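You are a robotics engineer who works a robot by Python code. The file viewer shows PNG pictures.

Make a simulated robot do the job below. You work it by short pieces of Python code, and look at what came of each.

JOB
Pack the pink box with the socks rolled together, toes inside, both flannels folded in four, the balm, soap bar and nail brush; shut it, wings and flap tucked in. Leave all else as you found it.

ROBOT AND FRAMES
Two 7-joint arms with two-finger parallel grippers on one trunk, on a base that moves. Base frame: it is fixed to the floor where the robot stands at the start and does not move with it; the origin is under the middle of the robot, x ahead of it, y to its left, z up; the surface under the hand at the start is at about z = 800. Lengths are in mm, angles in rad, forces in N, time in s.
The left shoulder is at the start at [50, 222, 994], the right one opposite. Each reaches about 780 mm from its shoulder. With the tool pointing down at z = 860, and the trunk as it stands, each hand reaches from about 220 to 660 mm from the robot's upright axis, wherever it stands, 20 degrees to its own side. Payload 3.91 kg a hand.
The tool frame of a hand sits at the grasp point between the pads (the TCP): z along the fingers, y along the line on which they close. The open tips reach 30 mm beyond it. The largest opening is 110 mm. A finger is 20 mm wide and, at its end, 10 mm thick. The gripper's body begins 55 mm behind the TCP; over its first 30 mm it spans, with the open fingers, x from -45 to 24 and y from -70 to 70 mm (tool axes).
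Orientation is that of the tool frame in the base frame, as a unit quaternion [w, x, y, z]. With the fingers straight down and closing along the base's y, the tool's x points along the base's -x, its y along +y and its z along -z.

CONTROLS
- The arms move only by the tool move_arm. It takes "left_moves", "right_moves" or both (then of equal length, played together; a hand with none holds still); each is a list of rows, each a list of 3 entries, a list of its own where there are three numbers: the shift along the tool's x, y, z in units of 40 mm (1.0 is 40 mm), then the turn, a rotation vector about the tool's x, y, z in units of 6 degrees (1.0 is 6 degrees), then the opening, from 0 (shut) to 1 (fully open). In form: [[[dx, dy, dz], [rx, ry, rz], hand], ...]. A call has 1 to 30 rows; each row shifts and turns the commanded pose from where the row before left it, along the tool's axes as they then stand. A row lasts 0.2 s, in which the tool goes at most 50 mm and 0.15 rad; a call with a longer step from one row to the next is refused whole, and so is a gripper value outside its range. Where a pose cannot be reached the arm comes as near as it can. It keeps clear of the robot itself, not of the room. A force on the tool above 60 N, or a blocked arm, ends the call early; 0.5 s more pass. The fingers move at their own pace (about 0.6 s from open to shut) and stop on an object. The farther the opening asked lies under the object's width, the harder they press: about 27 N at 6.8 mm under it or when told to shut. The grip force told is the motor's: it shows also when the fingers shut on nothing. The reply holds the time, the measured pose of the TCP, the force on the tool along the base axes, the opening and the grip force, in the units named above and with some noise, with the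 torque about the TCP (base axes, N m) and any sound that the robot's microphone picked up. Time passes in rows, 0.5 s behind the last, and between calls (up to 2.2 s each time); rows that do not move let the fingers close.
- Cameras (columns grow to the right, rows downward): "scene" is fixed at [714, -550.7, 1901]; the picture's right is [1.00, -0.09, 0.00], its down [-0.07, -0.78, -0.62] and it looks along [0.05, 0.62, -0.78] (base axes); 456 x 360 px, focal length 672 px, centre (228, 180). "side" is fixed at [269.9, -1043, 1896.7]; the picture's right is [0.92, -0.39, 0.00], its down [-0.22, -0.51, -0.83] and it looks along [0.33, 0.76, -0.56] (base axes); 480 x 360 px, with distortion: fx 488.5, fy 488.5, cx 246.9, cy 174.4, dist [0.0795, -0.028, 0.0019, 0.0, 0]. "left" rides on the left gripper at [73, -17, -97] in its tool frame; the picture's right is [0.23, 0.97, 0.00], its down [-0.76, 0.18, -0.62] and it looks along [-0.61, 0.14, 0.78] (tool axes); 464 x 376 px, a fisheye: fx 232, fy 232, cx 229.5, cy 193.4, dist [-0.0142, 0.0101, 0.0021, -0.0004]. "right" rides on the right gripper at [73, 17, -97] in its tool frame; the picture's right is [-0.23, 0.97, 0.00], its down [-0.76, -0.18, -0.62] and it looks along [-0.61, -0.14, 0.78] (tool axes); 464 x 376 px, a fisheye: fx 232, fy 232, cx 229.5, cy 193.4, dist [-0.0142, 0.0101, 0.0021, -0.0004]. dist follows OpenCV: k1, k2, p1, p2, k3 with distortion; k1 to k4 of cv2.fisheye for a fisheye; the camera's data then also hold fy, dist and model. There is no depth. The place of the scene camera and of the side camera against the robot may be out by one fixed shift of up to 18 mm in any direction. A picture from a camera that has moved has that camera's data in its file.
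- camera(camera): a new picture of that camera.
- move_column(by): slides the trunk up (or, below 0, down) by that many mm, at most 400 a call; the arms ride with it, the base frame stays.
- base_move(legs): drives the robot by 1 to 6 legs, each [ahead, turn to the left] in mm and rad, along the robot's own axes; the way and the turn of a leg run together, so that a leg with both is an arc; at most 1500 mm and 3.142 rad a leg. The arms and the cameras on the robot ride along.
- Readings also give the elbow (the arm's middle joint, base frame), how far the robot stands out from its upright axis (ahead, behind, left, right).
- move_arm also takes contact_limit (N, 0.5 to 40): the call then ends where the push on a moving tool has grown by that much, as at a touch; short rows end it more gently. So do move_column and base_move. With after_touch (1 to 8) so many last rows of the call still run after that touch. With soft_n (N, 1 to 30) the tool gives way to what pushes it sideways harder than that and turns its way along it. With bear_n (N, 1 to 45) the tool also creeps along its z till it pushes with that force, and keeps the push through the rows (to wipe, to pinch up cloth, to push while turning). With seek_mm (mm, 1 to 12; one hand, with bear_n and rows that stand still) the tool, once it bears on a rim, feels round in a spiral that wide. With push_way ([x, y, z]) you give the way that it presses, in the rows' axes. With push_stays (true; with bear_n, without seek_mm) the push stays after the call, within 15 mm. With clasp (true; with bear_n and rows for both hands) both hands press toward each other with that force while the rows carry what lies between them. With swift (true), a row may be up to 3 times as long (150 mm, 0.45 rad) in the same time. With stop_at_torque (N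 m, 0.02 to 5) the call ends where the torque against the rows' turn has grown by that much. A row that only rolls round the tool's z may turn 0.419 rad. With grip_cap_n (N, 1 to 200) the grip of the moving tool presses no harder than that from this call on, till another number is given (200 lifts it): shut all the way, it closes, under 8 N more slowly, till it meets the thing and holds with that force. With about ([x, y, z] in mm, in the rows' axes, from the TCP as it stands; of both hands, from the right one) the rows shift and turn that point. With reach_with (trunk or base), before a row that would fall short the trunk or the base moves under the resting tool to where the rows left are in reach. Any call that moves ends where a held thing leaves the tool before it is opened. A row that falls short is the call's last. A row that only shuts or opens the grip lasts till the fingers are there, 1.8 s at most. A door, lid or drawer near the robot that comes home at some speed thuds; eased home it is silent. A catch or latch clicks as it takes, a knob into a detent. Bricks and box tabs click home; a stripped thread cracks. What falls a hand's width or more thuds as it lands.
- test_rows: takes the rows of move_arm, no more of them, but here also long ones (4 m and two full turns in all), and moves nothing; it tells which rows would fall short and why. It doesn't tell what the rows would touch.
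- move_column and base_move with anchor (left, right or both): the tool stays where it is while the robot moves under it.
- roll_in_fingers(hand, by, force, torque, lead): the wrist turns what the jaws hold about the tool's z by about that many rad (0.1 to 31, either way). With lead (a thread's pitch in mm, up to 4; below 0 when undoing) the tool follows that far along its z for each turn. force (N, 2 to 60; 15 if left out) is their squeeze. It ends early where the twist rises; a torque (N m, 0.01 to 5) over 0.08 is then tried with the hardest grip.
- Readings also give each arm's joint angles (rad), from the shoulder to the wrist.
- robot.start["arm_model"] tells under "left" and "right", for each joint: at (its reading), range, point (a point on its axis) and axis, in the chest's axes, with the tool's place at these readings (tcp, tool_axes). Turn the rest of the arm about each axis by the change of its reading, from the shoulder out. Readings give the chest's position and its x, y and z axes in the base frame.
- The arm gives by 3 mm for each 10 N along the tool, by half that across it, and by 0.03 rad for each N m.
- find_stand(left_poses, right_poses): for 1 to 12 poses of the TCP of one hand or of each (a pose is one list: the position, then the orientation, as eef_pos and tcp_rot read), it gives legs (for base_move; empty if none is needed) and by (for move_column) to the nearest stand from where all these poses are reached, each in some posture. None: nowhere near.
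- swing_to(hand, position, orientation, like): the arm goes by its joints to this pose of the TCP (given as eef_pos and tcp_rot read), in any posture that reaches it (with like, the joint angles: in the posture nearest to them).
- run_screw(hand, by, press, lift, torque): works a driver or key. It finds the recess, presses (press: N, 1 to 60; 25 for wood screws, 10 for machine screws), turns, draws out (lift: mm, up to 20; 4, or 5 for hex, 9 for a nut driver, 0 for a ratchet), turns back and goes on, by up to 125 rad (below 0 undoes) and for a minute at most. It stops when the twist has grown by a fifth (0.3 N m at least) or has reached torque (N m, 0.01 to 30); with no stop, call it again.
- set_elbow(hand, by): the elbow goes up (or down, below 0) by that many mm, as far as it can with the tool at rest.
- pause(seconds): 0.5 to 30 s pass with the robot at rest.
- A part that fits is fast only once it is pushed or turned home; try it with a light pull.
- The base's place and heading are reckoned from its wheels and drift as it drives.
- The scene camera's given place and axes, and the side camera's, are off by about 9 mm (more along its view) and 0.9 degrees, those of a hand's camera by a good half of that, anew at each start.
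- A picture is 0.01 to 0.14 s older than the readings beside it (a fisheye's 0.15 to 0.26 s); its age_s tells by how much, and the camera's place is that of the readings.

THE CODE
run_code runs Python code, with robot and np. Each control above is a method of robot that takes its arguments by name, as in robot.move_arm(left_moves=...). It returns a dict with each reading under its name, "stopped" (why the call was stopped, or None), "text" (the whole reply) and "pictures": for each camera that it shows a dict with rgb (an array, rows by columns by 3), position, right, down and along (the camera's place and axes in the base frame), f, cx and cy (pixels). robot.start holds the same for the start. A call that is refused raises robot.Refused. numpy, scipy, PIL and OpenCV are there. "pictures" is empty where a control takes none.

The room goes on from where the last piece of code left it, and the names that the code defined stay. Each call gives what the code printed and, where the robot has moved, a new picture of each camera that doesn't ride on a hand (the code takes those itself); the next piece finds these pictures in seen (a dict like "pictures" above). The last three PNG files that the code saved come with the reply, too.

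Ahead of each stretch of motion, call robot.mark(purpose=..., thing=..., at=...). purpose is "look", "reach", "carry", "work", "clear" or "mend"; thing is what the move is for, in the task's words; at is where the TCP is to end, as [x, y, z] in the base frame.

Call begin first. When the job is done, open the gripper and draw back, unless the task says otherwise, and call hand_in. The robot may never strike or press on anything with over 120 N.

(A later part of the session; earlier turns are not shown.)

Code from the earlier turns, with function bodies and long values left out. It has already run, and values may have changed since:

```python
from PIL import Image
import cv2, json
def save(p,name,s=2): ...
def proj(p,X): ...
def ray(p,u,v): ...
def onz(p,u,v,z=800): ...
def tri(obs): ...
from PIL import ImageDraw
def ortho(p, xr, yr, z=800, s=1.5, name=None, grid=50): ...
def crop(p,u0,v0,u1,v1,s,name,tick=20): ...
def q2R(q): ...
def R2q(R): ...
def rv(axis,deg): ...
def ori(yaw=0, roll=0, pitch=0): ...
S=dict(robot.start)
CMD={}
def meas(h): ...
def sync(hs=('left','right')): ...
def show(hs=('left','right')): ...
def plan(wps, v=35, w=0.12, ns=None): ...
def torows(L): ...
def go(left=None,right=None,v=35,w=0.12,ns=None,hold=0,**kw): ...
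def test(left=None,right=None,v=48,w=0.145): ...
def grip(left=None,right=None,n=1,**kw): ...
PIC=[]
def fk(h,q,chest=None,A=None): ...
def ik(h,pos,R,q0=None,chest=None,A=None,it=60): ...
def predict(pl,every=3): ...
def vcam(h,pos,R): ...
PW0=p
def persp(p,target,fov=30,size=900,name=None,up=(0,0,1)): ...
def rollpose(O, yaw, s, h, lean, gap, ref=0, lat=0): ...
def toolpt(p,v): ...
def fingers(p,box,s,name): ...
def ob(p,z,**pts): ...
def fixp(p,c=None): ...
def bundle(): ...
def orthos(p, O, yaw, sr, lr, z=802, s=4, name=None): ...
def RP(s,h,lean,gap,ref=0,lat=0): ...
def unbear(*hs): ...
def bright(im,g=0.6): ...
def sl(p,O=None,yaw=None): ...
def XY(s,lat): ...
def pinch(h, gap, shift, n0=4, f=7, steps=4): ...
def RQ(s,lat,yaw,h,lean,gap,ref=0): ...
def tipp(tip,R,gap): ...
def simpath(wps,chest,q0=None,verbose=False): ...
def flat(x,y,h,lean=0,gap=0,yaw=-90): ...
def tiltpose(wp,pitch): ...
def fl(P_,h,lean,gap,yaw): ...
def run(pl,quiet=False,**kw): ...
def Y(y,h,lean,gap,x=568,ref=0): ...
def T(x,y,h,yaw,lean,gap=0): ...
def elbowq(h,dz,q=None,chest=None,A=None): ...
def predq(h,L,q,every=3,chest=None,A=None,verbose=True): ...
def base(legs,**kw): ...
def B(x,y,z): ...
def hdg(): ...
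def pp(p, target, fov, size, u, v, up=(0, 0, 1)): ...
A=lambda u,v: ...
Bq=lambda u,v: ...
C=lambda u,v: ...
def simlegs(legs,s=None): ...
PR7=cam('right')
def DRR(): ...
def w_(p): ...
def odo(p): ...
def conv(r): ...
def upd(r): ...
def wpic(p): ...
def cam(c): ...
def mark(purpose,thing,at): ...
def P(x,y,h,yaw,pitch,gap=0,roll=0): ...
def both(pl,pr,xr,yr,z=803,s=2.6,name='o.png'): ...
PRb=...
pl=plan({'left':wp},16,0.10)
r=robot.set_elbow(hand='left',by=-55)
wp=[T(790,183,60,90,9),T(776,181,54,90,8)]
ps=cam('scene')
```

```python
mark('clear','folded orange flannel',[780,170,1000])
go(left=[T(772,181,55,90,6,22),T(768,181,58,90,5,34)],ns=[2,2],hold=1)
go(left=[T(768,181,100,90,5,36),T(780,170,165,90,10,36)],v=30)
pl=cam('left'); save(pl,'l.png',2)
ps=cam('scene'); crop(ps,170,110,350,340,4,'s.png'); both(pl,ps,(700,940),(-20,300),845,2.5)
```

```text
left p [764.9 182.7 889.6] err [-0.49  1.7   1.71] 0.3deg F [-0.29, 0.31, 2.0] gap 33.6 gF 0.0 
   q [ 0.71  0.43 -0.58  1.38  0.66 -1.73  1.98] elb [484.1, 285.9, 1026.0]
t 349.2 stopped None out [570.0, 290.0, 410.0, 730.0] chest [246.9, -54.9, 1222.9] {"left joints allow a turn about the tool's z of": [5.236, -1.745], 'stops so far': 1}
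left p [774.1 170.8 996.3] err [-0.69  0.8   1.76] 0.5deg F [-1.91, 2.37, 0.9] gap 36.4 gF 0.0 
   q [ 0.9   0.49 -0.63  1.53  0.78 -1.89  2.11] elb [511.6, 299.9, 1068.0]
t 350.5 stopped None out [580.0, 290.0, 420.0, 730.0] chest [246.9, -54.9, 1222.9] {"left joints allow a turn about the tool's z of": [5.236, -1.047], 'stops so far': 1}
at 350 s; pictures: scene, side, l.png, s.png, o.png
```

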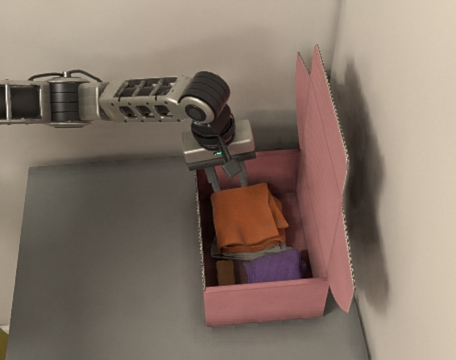

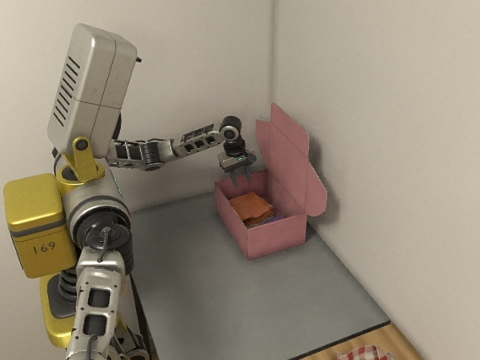

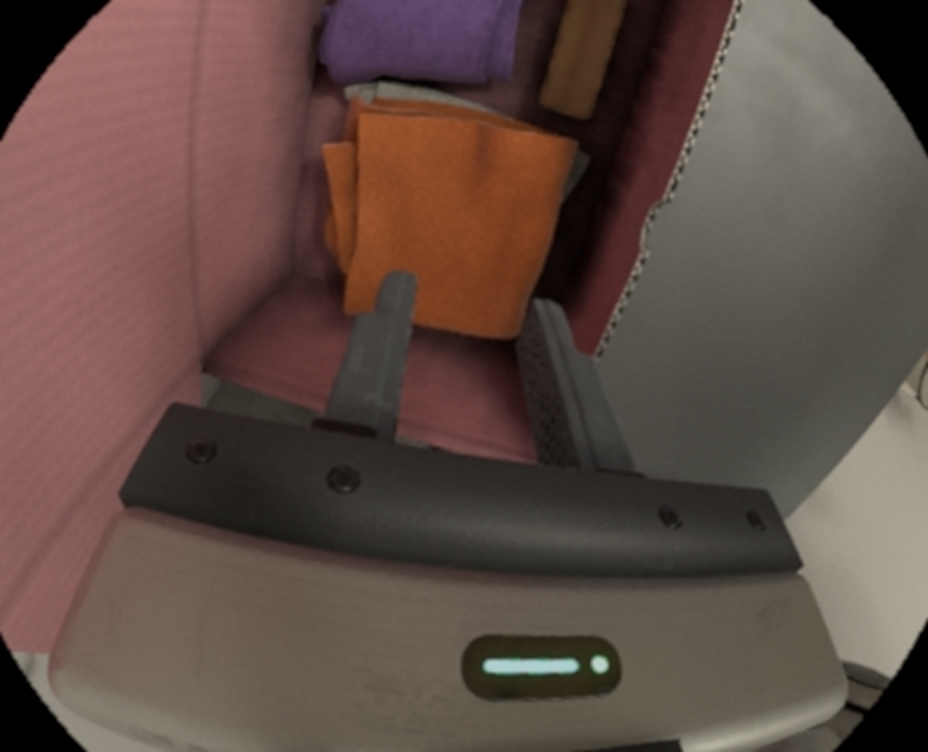

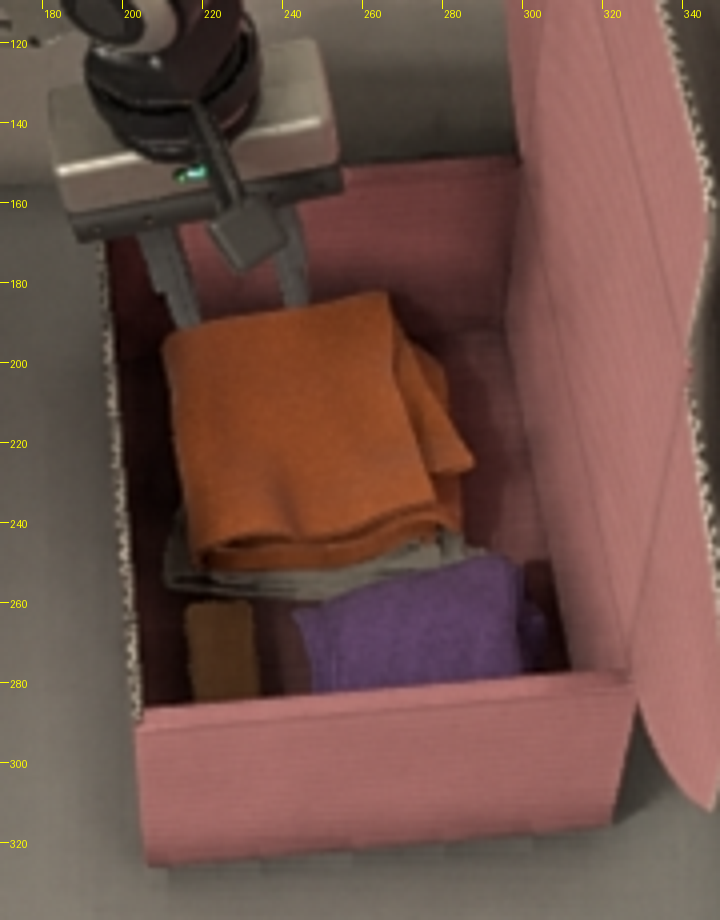

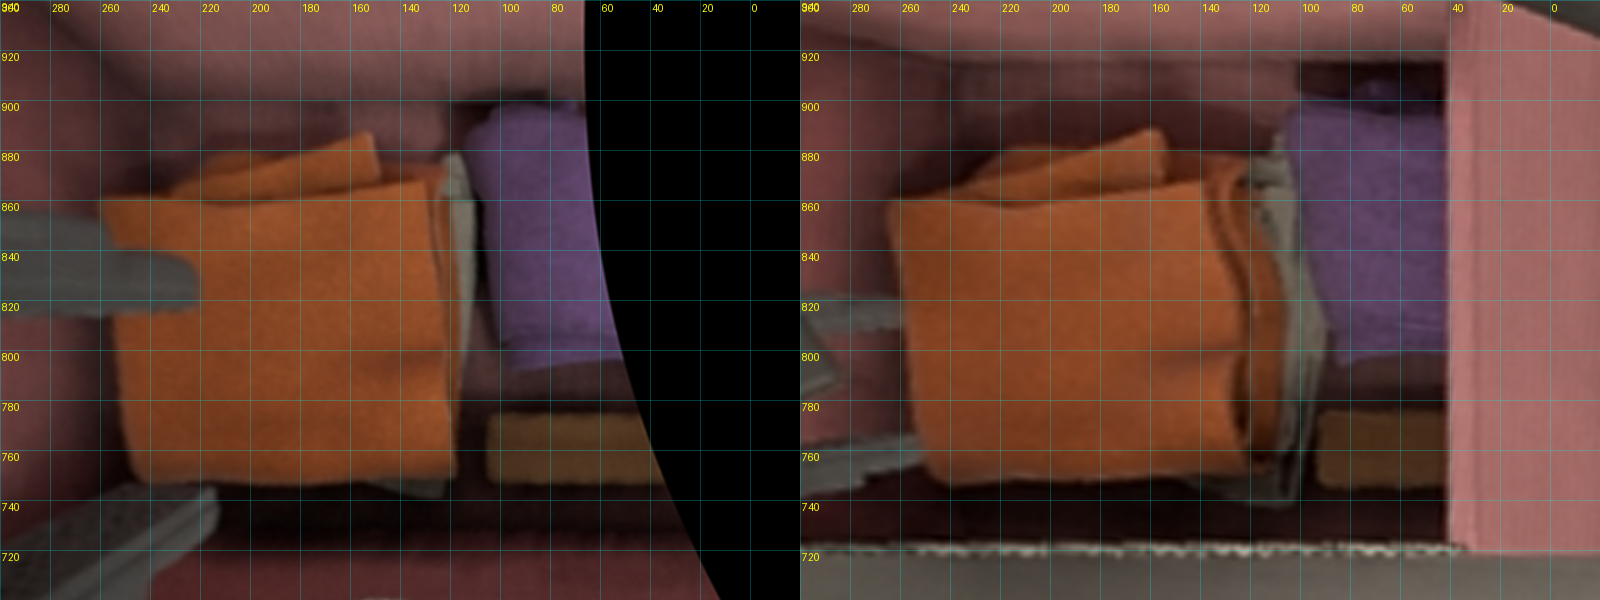

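```python
print('stack back-left',tri([(pl,346/2,314/2),(ps,266.5,183)]),'back-right',tri([(pl,359/2,113/2),(ps,277.8,234)]),'front-right',tri([(pl,578/2,142/2),(ps,218.5,247)]))
P116=PIC[116]
print('balm top',tri([(PRb,705/3,321/3),(P116,133/3,483/3)]))
for z in (825,830,835):
    c=np.array([onz(PRb,u/3,v/3,z) for u,v in [(622,321),(789,321),(705,238),(705,404)]]); print(z,c.mean(0).round(1),np.linalg.norm(c[0]-c[1]).round(1),np.linalg.norm(c[2]-c[3]).round(1))
crop(P116,15,5,80,70,12,'a.png',tick=5)
crop(PW0,55,60,100,110,14,'b.png',tick=5)
```

```text
stack back-left (array([860.67, 265.37, 840.24]), [1.0, 1.0]) back-right (array([862.83, 129.04, 860.59]), [1.3, 1.3]) front-right (array([751.08, 117.09, 853.12]), [1.7, 1.7])
balm top (array([ 499.37, -771.99,  827.11]), [1.8, 1.8])
825 [ 497.8 -772.3  825. ] 57.3 58.4
830 [ 497.5 -772.1  830. ] 56.1 57.2
835 [ 497.2 -772.   835. ] 54.9 56.0
at 350 s; pictures: a.png, b.png
```

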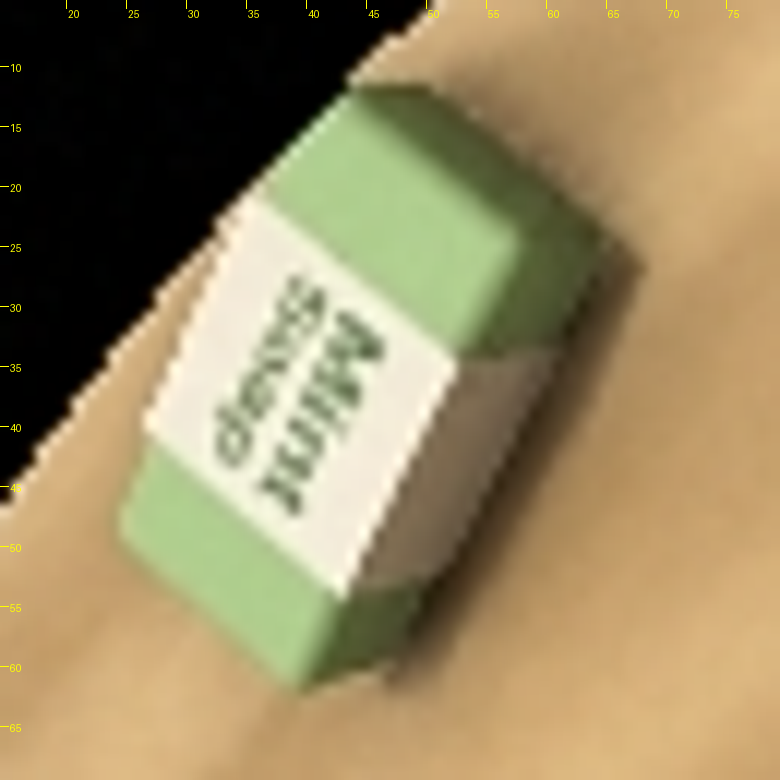

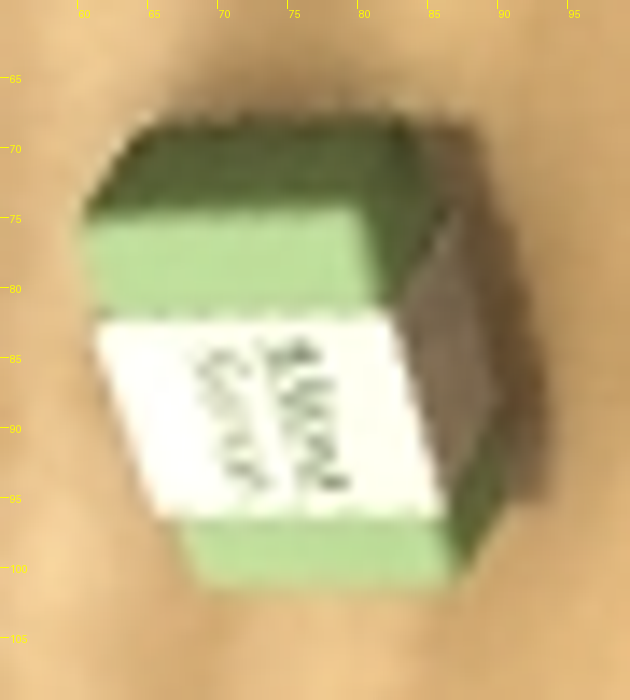

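```python
W7=wpic(PR7)
crop(W7,335,5,464,180,7,'a.png',tick=10)
pd=cam('side'); crop(pd,245,95,335,225,9,'b.png',tick=10)
ps=cam('scene'); crop(ps,280,35,370,320,4,'c.png',tick=10)
```

```text
at 350 s; pictures: a.png, b.png, c.png
```

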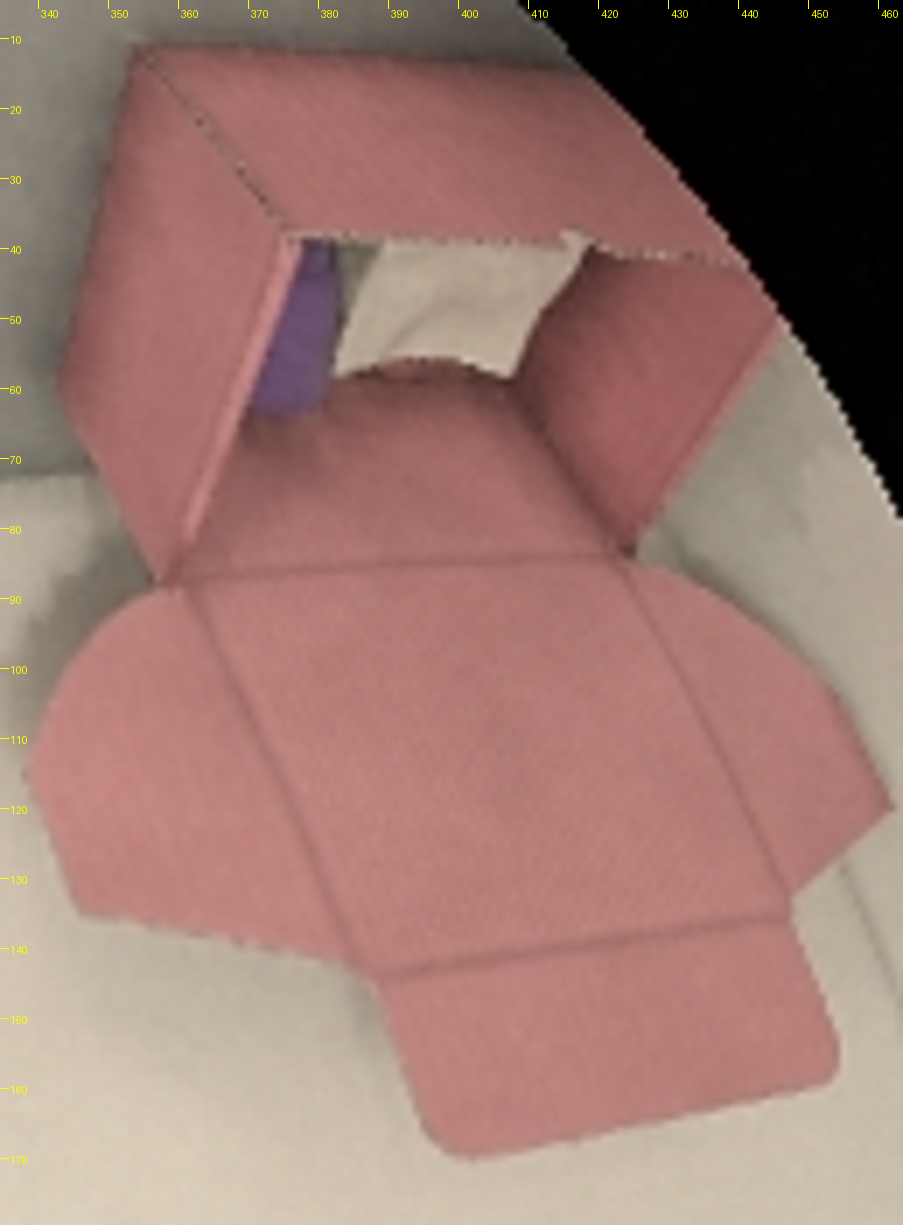

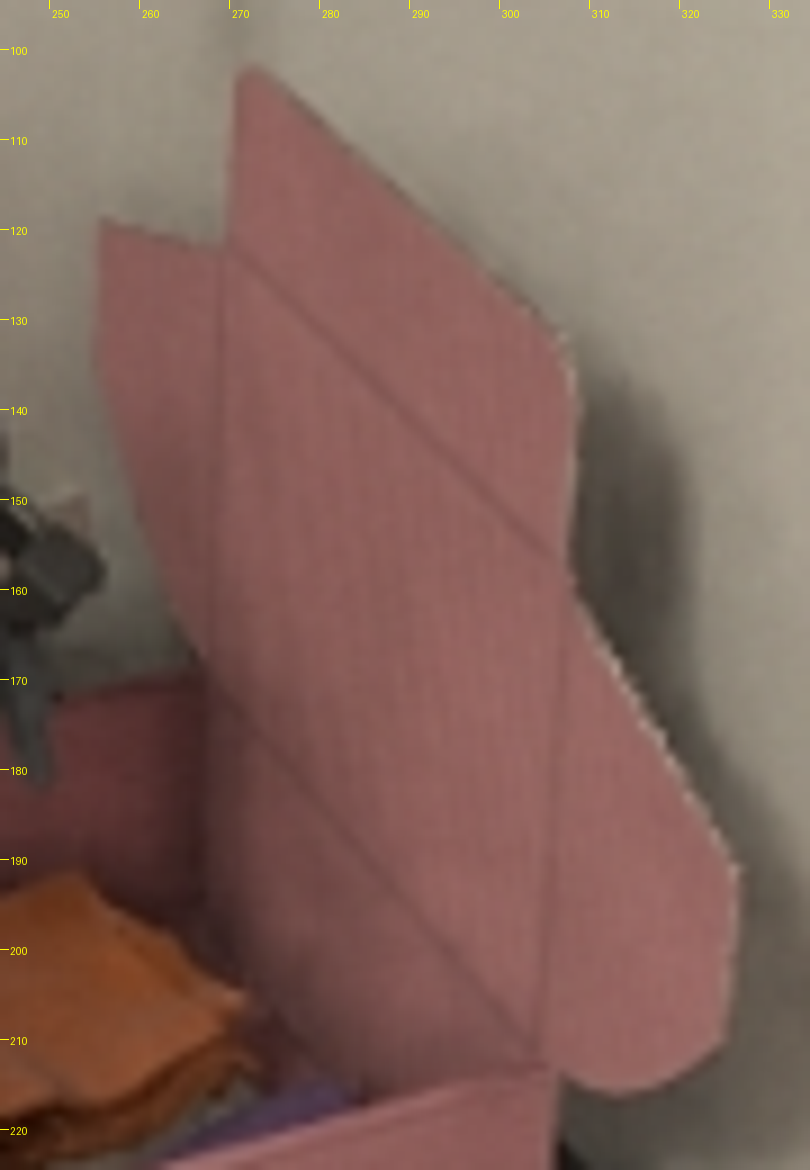

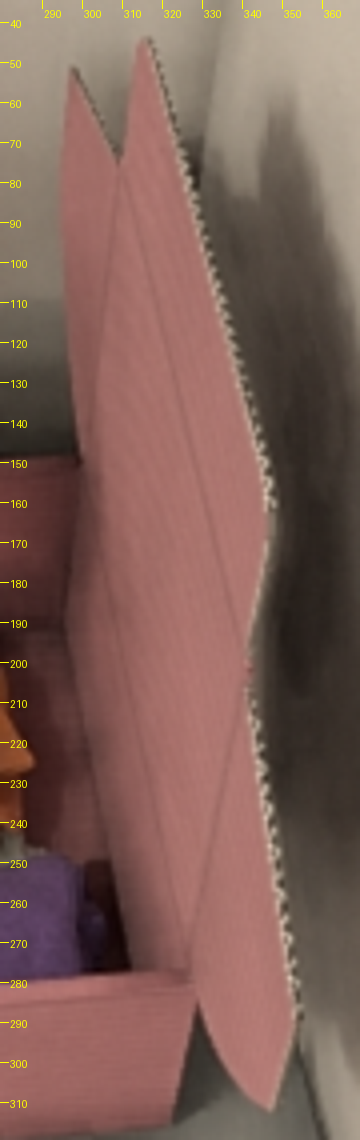

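```python
pts={'Rwing tip':[(W7,346,135),(pd,326.7,191),(ps,354,289)],
 'Lwing tip':[(W7,462,120),(pd,255.7,118.7),(ps,297.7,51)],
 'Rwing root top':[(W7,383.7,142.3),(pd,308,161),(ps,341,208)],
 'Lwing root top':[(W7,447,132.5),(pd,269.3,122.3),(ps,309.5,75)],
 'Rwing root bot':[(W7,361,87.3),(pd,304,212),(ps,326,277)],
 'Lwing root bot':[(W7,422.5,83.5),(pd,268,170),(ps,300,153)],
 'flap R':[(W7,388,144.5),(pd,307.5,158),(ps,341,198)],
 'FR top':[(W7,375,38),(pd,247,229.5),(ps,203.7,291.5)],
 'FR bot':[(W7,354,11),(pd,247.5,260),(ps,206,326)]}
for k,v in pts.items(): print(k,tri(v))
def orthox(p,x,yr,zr,s=2):
    W=int((yr[1]-yr[0])*s); H=int((zr[1]-zr[0])*s); ys=yr[1]-(np.arange(W)+.5)/s; zs=zr[1]-(np.arange(H)+.5)/s
    Zg,Yg=np.meshgrid(zs,ys,indexing='ij'); uv=proj(p,np.stack([np.full(Yg.size,x),Yg.ravel(),Zg.ravel()],-1)).astype(np.float32)
    im=Image.fromarray(cv2.remap(np.asarray(p['rgb']).astype(np.uint8),uv[:,0].reshape(H,W),uv[:,1].reshape(H,W),cv2.INTER_CUBIC)); d=ImageDraw.Draw(im,'RGBA')
    for z in range(int(np.ceil(zr[0]/20))*20,zr[1]+1,20): r=(zr[1]-z)*s; d.line([0,r,W,r],fill=(0,255,255,60)); d.text((2,r+1),str(z),fill=(255,255,0,255))
    for y in range(int(np.ceil(yr[0]/20))*20,yr[1]+1,20): c=(yr[1]-y)*s; d.line([c,0,c,H],fill=(0,255,255,60)); d.text((c+2,2),str(y),fill=(255,255,0,255))
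    return im
a=orthox(W7,926,(-140,420),(880,1220),2.4); b=orthox(pd,926,(-140,420),(880,1220),2.4)
im=Image.new('RGB',(a.width,a.height*2)); im.paste(a,(0,0)); im.paste(b,(0,a.height)); im.save('o.png')
```

```text
Rwing tip (array([ 925.86, -109.65, 1069.18]), [4.0, 2.9, 1.4])
Lwing tip (array([ 927.99,  387.34, 1067.78]), [4.4, 0.8, 4.9])
Rwing root top (array([ 924.56,   -0.48, 1109.  ]), [4.7, 2.5, 2.5])
Lwing root top (array([ 928.97,  277.53, 1106.4 ]), [6.4, 1.1, 7.0])
Rwing root bot (array([924.53,   3.13, 912.24]), [1.3, 1.8, 0.8])
Lwing root bot (array([926.34, 275.58, 910.39]), [3.2, 0.4, 3.2])
flap R (array([ 927.28,   11.63, 1114.95]), [3.1, 1.2, 3.7])
FR top (array([718.57,  -8.34, 917.47]), [3.1, 3.2, 0.4])
FR bot (array([718.83,  -6.37, 790.21]), [2.0, 2.3, 1.5])
at 350 s; pictures: o.png
```

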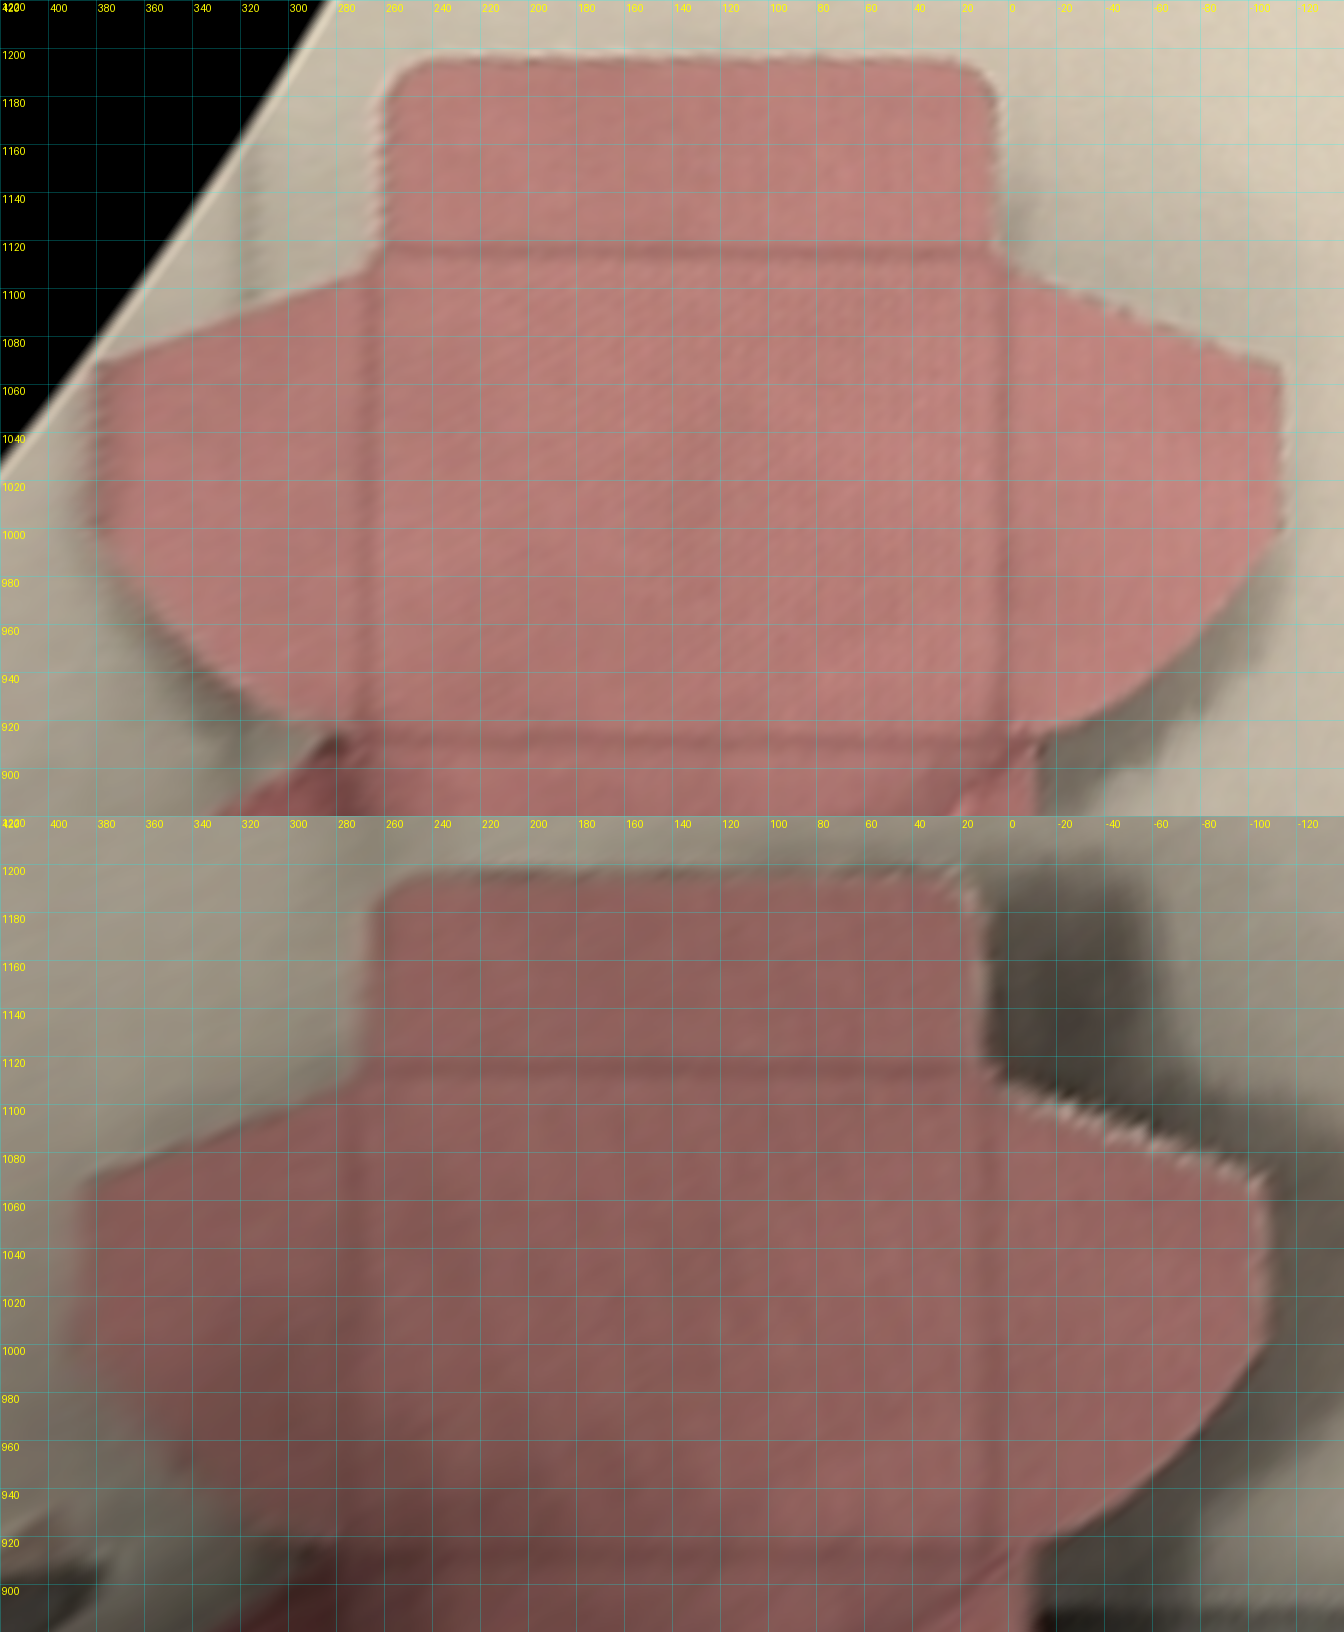

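```python
from scipy.spatial import cKDTree
BX=dict(xf=720.,xb=926.,yr=-5.,yl=277.,yro=-14.,ylo=286.,zr=917.,zh=914.,L=202.,FL=81.,wr=4.,wl=270.)
WING=np.array([(0,0),(20,4),(45,18),(70,38),(90,58),(114,92),(114,156),(0,197)],float)
def boxpts(lo,hi,st=5):
    ax=[np.linspace(a,b,max(2,int(np.ceil((b-a)/st))+1)) for a,b in zip(lo,hi)]
    G=np.stack(np.meshgrid(*ax,indexing='ij'),-1).reshape(-1,3); m=((np.abs(G-lo)<1e-6)|(np.abs(G-hi)<1e-6)).any(1); return G[m]
def handpts(h,g):
    sg=-1 if h=='left' else 1; D={}
    for s,n in ((1,'f+'),(-1,'f-')):
        a=sorted([s*g/2,s*(g/2+10)]); b=sorted([s*g/2,s*(g/2+15)])
        D[n]=np.r_[boxpts(np.array([-10,a[0],8.]),np.array([10,a[1],30.]),3),boxpts(np.array([-10,b[0],-55.]),np.array([10,b[1],8.]),4)]
    w=max(57,g/2+15)
    D['body']=np.r_[boxpts(np.array([-20,-w,-70.]),np.array([22,w,-55.])),boxpts(np.array([-28,-56,-112.]),np.array([24,56,-70.]))]
    D['block']=boxpts(np.array([-45,-18,-95.]),np.array([-20,18,-55.]))
    an=np.linspace(0,2*np.pi,28,endpoint=False)
    D['wrist']=np.array([(r*np.cos(a),r*np.sin(a),z) for z,r in [(z,37 if z>-150 else 46) for z in range(-232,-110,8)] for a in an])
    c=np.array([86,sg*19,-112.]); D['cam']=np.r_[boxpts(c-19,c+19),np.linspace([35,0,-135],c,10)]
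    return D
def lidframe(th,B=None):
    B=B or BX; t=np.radians(th); u=np.array([-np.sin(t),0,np.cos(t)]); n=np.array([-np.cos(t),0,-np.sin(t)])   # u along the lid, n its inner side
    return np.array([B['xb'],0,B['zh']]),u,n
def wingpt(side,th,phi,r,s,off=0,B=None):
    # point r from the crease, s along the lid, off to the wing's outer (back) face
    B=B or BX; o,u,n=lidframe(th,B); sg=1 if side=='left' else -1; p=np.radians(phi); ey=np.array([0,1.,0])
    d=sg*ey*np.cos(p)+n*np.sin(p); m=sg*ey*np.sin(p)-n*np.cos(p)
    return o+ey*(B['wl'] if sg>0 else B['wr'])+u*s+d*r+m*off,d,m,u
def flappt(th,psi,r,y,off=0,B=None):
    B=B or BX; o,u,n=lidframe(th,B); p=np.radians(psi); d=u*np.cos(p)+n*np.sin(p); m=u*np.sin(p)-n*np.cos(p)
    return o+np.array([0,y,0])+u*B['L']+d*r+m*off,d,m
from matplotlib.path import Path as _P
```

```text
Traceback (most recent call last):
  File "code162", line 31, in <module>
    from matplotlib.path import Path as _P
ModuleNotFoundError: No module named 'matplotlib'
at 350 s; pictures: none, as the robot has not moved
```

```python
def wingrs(st=4):
    out=[]
    for r in np.linspace(0,114,int(114/st)+1):
        lo=np.interp(r,WING[:6,0],WING[:6,1]); hi=197-41*r/114
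        out+=[(r,s) for s in np.linspace(lo,hi,int((hi-lo)/st)+2)]
    return np.array(out)
WRS=wingrs()
def env(th=0,pr=0,pl=0,psi=0,B=None):
    B=B or BX; E={}
    E['front']=boxpts(np.array([B['xf']-2,B['yro'],801]),np.array([B['xf']+2,B['ylo'],B['zr']]),4)
    E['rwall']=boxpts(np.array([B['xf'],B['yro'],801]),np.array([B['xb'],B['yr'],B['zr']]),4)
    E['lwall']=boxpts(np.array([B['xf'],B['yl'],801]),np.array([B['xb'],B['ylo'],B['zr']]),4)
    E['back']=boxpts(np.array([B['xb']-2,B['yro'],801]),np.array([B['xb']+2,B['ylo'],B['zh']]),4)
    o,u,n=lidframe(th,B); ey=np.array([0,1.,0])
    E['lid']=np.array([o+ey*y+u*s for y in np.arange(B['wr'],B['wl']+1,4) for s in np.linspace(0,B['L'],52)])
    for side,ph in (('right',pr),('left',pl)):
        p0,d,m,u=wingpt(side,th,ph,0,0,0,B); E[side[0]+'wing']=p0+np.outer(WRS[:,0],d)+np.outer(WRS[:,1],u)
    p0,d,m=flappt(th,psi,0,0,0,B); E['flap']=np.array([p0+ey*y+d*r for y in np.arange(B['wr']+4,B['wl']-4,4) for r in np.linspace(0,B['FL'],21)])
    return {k:cKDTree(v) for k,v in E.items()}
def clear(h,wp,E,lim=15,skip=()):
    p,R,o=wp; res=[]
    for n,Pn in handpts(h,o*110).items():
        X=Pn@R.T+p
        for k,Tr in E.items():
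            if (n,k) in skip: continue
            d=Tr.query(X,distance_upper_bound=lim)[0].min()
            if d<lim: res.append('%s/%s %.0f'%(n,k,d))
        for k,d in (('WALL',394-X[:,1].max()),('BACKWALL',985-X[:,0].max()),('TABLE',X[:,2].min()-800.5)):
            if d<lim: res.append('%s/%s %.0f'%(n,k,d))
    return res
E0=env()
ch=np.array(S['chest position'])
def reach(h,wps,dz=0,q=None,v=45):
    CM=dict(CMD); CMD[h]=(CMD[h][0]+[0,0,dz],CMD[h][1]); pl=plan({h:wps},v,0.14); CMD.update(CM)
    return predq(h,pl[h],np.array(S[h+'_joint angles']) if q is None else q,verbose=False,chest=np.array(S['chest position'])+[0,0,dz])
for dz in (0,-100):
  for pit in (-24,-30):
    for tip in [(800,160,52),(812,160,52)]:
        w=P(*tip,-140,pit,72); print(dz,pit,tip,clear('right',w,E0))
        reach('right',[P(520,-600,150,-220,-25),P(680,-150,200,-165,-25),P(tip[0]-30,tip[1]-30,160,-140,pit),w],dz)
```

```text
0 -24 (800, 160, 52) ['f-/front 14', 'body/front 5', 'block/front 6']
  worst 0.328 elb min [ 172. -574. 1126.] max [ 598. -143. 1231.] qmin [ 1.2  -0.38 -1.84  0.15 -2.15  0.88  0.13] qmax [ 1.57  2.1  -1.59  2.49 -1.86  1.38  1.33]
0 -24 (812, 160, 52) ['body/front 14']
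  worst 0.560 elb min [ 172. -574. 1128.] max [ 598. -143. 1231.] qmin [ 1.21 -0.38 -1.84  0.05 -2.15  0.88  0.04] qmax [ 1.57  2.1  -1.57  2.49 -1.82  1.38  1.33]
0 -30 (800, 160, 52) ['f-/front 7', 'body/front 2', 'block/front 1']
  worst 0.141 elb min [ 172. -574. 1121.] max [ 597. -143. 1231.] qmin [ 1.19 -0.38 -1.84  0.44 -2.15  0.8   0.34] qmax [ 1.57  2.1  -1.64  2.49 -1.87  1.38  1.33]
0 -30 (812, 160, 52) ['body/front 7', 'block/front 9']
  worst 0.187 elb min [ 172. -574. 1123.] max [ 597. -143. 1231.] qmin [ 1.18 -0.38 -1.84  0.25 -2.15  0.77  0.2 ] qmax [ 1.57  2.1  -1.64  2.49 -1.87  1.38  1.33]
-100 -24 (800, 160, 52) ['f-/front 14', 'body/front 5', 'block/front 6']
  worst 0.123 elb min [ 161. -574. 1078.] max [ 598. -143. 1139.] qmin [ 1.4  -0.38 -1.84  0.51 -1.89  1.04  0.32] qmax [ 1.61  2.14 -1.27  2.48 -1.72  1.64  1.22]
-100 -24 (812, 160, 52) ['body/front 14']
  worst 0.224 elb min [ 161. -574. 1080.] max [ 598. -143. 1139.] qmin [ 1.41 -0.38 -1.84  0.39 -1.89  1.04  0.23] qmax [ 1.61  2.14 -1.26  2.48 -1.72  1.64  1.23]
-100 -30 (800, 160, 52) ['f-/front 7', 'body/front 2', 'block/front 1']
  worst 0.000 elb min [ 161. -574. 1068.] max [ 598. -158. 1137.] qmin [ 1.37 -0.33 -1.84  0.76 -2.01  1.02  0.48] qmax [ 1.61  2.14 -1.27  2.48 -1.72  1.64  1.22]
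-100 -30 (812, 160, 52) ['body/front 7', 'block/front 9']
  worst 0.001 elb min [ 161. -574. 1069.] max [ 598. -147. 1137.] qmin [ 1.37 -0.37 -1.84  0.65 -1.98  1.    0.4 ] qmax [ 1.61  2.14 -1.26  2.48 -1.72  1.64  1.23]
at 350 s; pictures: none, as the robot has not moved
```

```python
wp=[T(735,110,150,90,3,26),T(720,92,122,90,0,26),T(720,90,96,90,0,26)]
print([clear('left',w,E0,8) for w in wp])
pl_=plan({'left':wp+[T(679,68,96,90,0,0)]},25,0.1); predq('left',pl_['left'],np.array(S['left_joint angles']),verbose=False)
mark('reach','pink box, front wall',wp[-1][0])
go(left=wp,v=24)
pl=cam('left'); save(pl,'l.png',2)
```

```text
[[], [], []]
  worst 0.001 elb min [ 489.  262. 1018.] max [ 515.  300. 1067.] qmin [ 0.72  0.36 -0.78  1.53  0.78 -1.99  2.11] qmax [ 0.89  0.49 -0.63  1.72  0.83 -1.87  2.42]
left p [719.8  90.5 926.9] err [-0.2  0.5  0.9] 0.5deg F [-1.2, 0.14, 1.0] gap 26.4 gF 0.1 
   q [ 0.93  0.46 -0.99  1.55  0.98 -1.79  2.41] elb [518.2, 288.7, 1068.0]
t 352.2 stopped None out [530.0, 290.0, 410.0, 730.0] chest [246.8, -54.9, 1222.9] {"left joints allow a turn about the tool's z of": [5.585, -0.698], 'stops so far': 1}
at 352 s; pictures: scene, side, l.png
```

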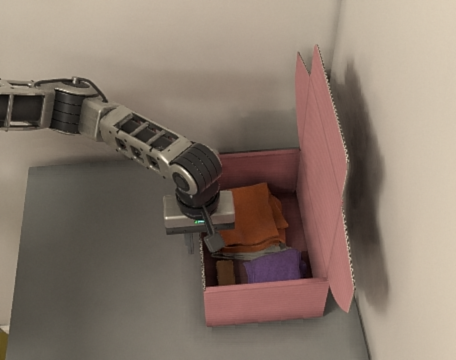

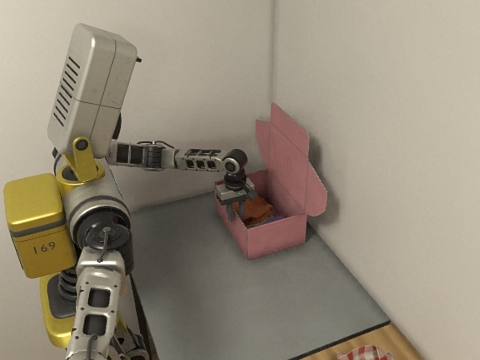

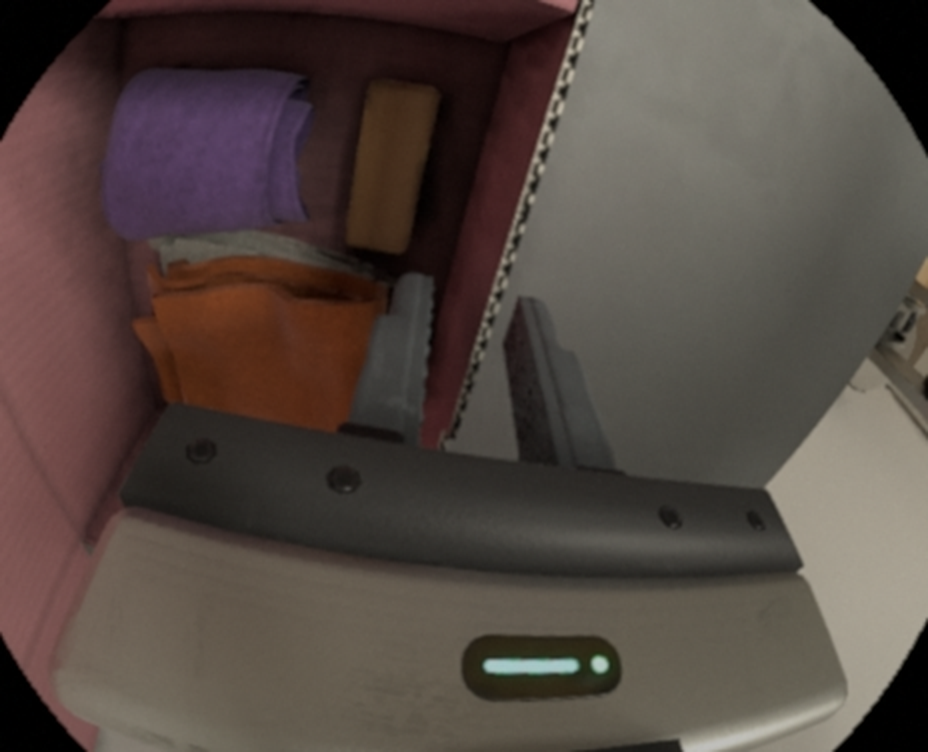

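```python
mark('carry','pink box, draw it within reach',[648,-10,927])
grip(left=0,n=1)
go(left=[T(712,79,96,90,0,0),T(656,1,96,90,0,0),T(648,-10,96,90,0,0)],ns=[2,6,2])
pl=cam('left'); save(pl,'l.png',2)
```

```text
left p [720.   91.5 927.1] err [0.  1.5 1.1] 0.2deg F [-1.22, -0.56, 0.4] gap 2.8 gF 27.2 
   q [ 0.93  0.47 -0.98  1.55  0.99 -1.78  2.4 ] elb [517.3, 290.7, 1068.0]
t 352.7 stopped None out [530.0, 290.0, 420.0, 730.0] chest [246.9, -54.8, 1222.9] {'left_mean force': [-1.08, -0.51, 0.87], 'right_mean force': [0.52, 0.49, 0.37], "left joints allow a turn about the tool's z of": [5.585, -0.698], 'stops so far': 1}
left p [648.5  -8.8 927.1] err [0.5 1.2 1.1] 0.4deg F [0.68, 2.28, 1.0] gap 2.8 gF 27.3 
   q [ 0.87  0.29 -1.07  1.73  0.92 -1.88  2.72] elb [519.3, 238.6, 1042.0]
t 355.2 stopped None out [460.0, 290.0, 350.0, 730.0] chest [246.9, -54.8, 1223.2] {"left joints allow a turn about the tool's z of": [5.934, -0.349], 'stops so far': 1}
at 355 s; pictures: scene, side, l.png
```

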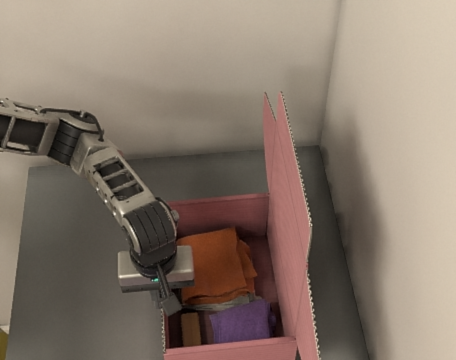

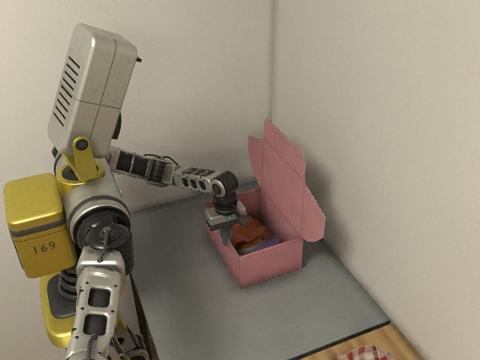

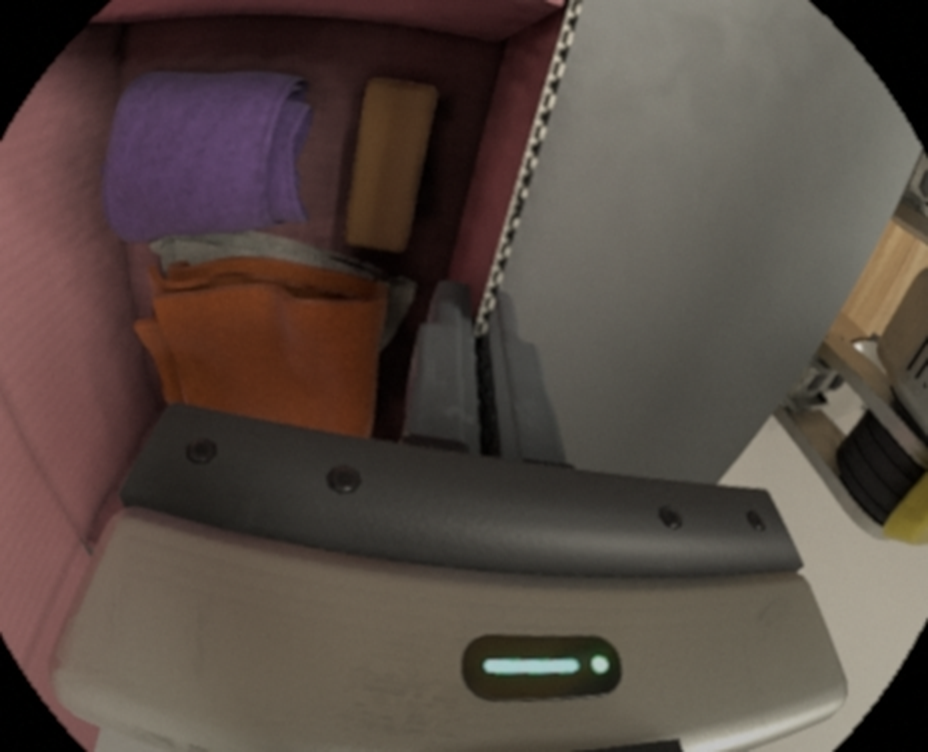

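```python
for yy in (-95,-80,-65):
    wp=[T(648,yy,96,90,0,0)]
    predq('left',plan({'left':wp},15)['left'],np.array(S['left_joint angles']),verbose=False)
    r=test(left=wp,v=15)
    if 'every' in r['text']: break
print(yy)
```

```text
worst 0.001 elb min [ 520.  162. 1042.] max [ 535.  238. 1048.] qmin [ 0.87  0.03 -1.14  1.51  0.86 -1.87  2.72] qmax [ 0.92  0.28 -1.07  1.73  0.91 -1.85  2.78]
6 rows: every row is in reach
-95
at 355 s; pictures: scene, side
```

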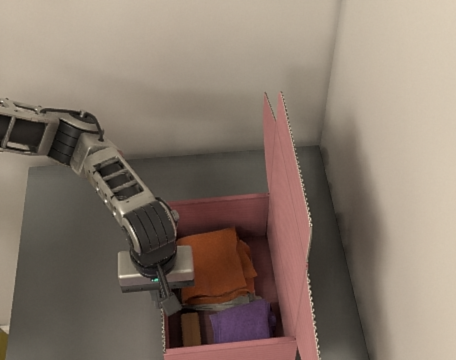

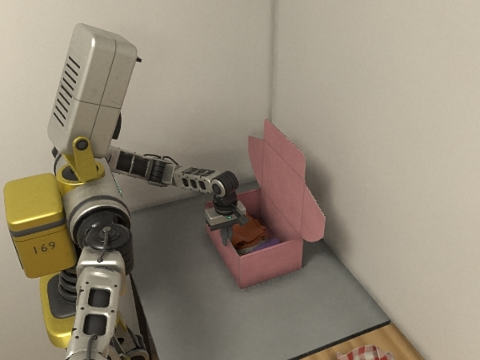

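```python
mark('carry','pink box, draw it within reach',[648,-95,927])
go(left=[T(648,-20,96,90,0,0),T(648,-86,96,90,0,0),T(648,-95,96,90,0,0)],ns=[1.5,4,1.5])
pL=meas('left')[0]; DX,DY=pL[0]-720.0,pL[1]-91.5; print(DX,DY)
BX0=dict(xf=720.,xb=926.,yr=-5.,yl=277.,yro=-14.,ylo=286.,zr=917.,zh=914.,L=202.,FL=81.,wr=4.,wl=270.)
def shiftbox(dx,dy):
    B=dict(BX0)
    for k in ('xf','xb'): B[k]+=dx
    for k in ('yr','yl','yro','ylo','wr','wl'): B[k]+=dy
    return B
BX=shiftbox(DX,DY); E0=env()
mark('clear','pink box',[790,170,1150])
grip(left=26/110,n=1)
WL=[T(648,-94,140,90,0,26),T(690,20,240,10,0,26),T(770,165,315,-88,0,26)]
balm=np.array([497.6,-772.]); a_=np.array([np.cos(np.radians(-68)),np.sin(np.radians(-68))])
pb=balm+3*a_
WR=[P(*(pb-30*a_),95,-248,-18,85),P(*(pb-15*a_),55,-248,-16,82),P(*pb,8,-248,-15,80)]
pl_=plan({'left':WL,'right':WR},ns=[2,10,12]); predict(pl_,4)
print([c for c in [clear('left',w,E0,8) for w in pl_['left'][2:]] if c])
```

```text
left p [648.4 -93.6 927.1] err [0.4 1.4 1.1] 0.4deg F [-1.61, 2.36, -0.2] gap 2.8 gF 26.7 
   q [ 0.92  0.03 -1.14  1.51  0.87 -1.86  2.79] elb [535.6, 162.9, 1049.0]
t 357.0 stopped None out [460.0, 290.0, 290.0, 730.0] chest [246.8, -54.9, 1223.1] {"left joints allow a turn about the tool's z of": [5.934, -0.349], 'stops so far': 1}
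-71.60000000000002 -185.1
left p [648.4 -93.6 927.1] err [0.4 1.4 1.1] 0.4deg F [-1.45, 1.45, -0.3] gap 25.6 gF 0.1 
   q [ 0.92  0.03 -1.14  1.51  0.87 -1.86  2.79] elb [535.6, 162.9, 1049.0]
t 357.8 stopped None out [460.0, 290.0, 290.0, 730.0] chest [246.9, -54.9, 1223.1] {'left_mean force': [-1.56, 1.47, -0.33], 'right_mean force': [0.53, 0.3, 0.47], "left joints allow a turn about the tool's z of": [5.934, -0.349], 'stops so far': 1}
left 0 q [ 0.92  0.03 -1.14  1.51  0.86 -1.85  2.78] e 0.000 elb [ 535.  162. 1049.] wr [ 648.  -95. 1116.]
left 4 q [ 1.05  0.04 -1.08  1.59  1.01 -1.98  2.57] e 0.000 elb [ 557.  167. 1083.] wr [ 651.  -85. 1187.]
left 8 q [ 1.18  0.19 -1.07  1.65  1.18 -1.99  2.  ] e 0.001 elb [ 569.  212. 1118.] wr [ 668.  -36. 1228.]
left 12 q [ 1.27  0.35 -1.06  1.66  1.3  -1.99  1.34] e 0.001 elb [ 568.  257. 1148.] wr [ 690.   20. 1260.]
left 16 q [ 1.36  0.45 -1.06  1.6   1.38 -1.99  0.65] e 0.001 elb [ 563.  287. 1176.] wr [ 713.   67. 1289.]
left 20 q [ 1.45  0.53 -1.08  1.49  1.42 -1.99 -0.08] e 0.001 elb [ 556.  307. 1201.] wr [ 740.  116. 1315.]
left 24 q [ 1.53  0.57 -1.11  1.31  1.41 -1.99 -0.85] e 0.000 elb [ 552.  317. 1222.] wr [ 770.  165. 1335.]
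right 0 q [ 1.51  1.96 -1.84  1.63 -1.87  1.04  1.  ] e 0.000 elb [ 209. -560. 1224.] wr [ 462. -665. 1132.]
right 4 q [ 1.51  1.87 -1.98  1.46 -1.77  0.91  0.92] e 0.001 elb [ 234. -567. 1219.] wr [ 463. -690. 1093.]
right 8 q [ 1.51  1.82 -2.04  1.39 -1.71  0.86  0.89] e 0.000 elb [ 248. -570. 1217.] wr [ 467. -698. 1079.]
right 12 q [ 1.51  1.77 -2.09  1.32 -1.65  0.81  0.85] e 0.000 elb [ 262. -572. 1216.] wr [ 470. -705. 1067.]
right 16 q [ 1.51  1.72 -2.16  1.25 -1.57  0.75  0.82] e 0.001 elb [ 278. -574. 1214.] wr [ 473. -711. 1051.]
right 20 q [ 1.49  1.65 -2.24  1.18 -1.46  0.68  0.77] e 0.001 elb [ 296. -574. 1211.] wr [ 475. -716. 1036.]
right 24 q [ 1.45  1.58 -2.31  1.1  -1.31  0.61  0.7 ] e 0.001 elb [ 315. -574. 1208.] wr [ 477. -722. 1021.]
[]
at 358 s; pictures: scene, side
```

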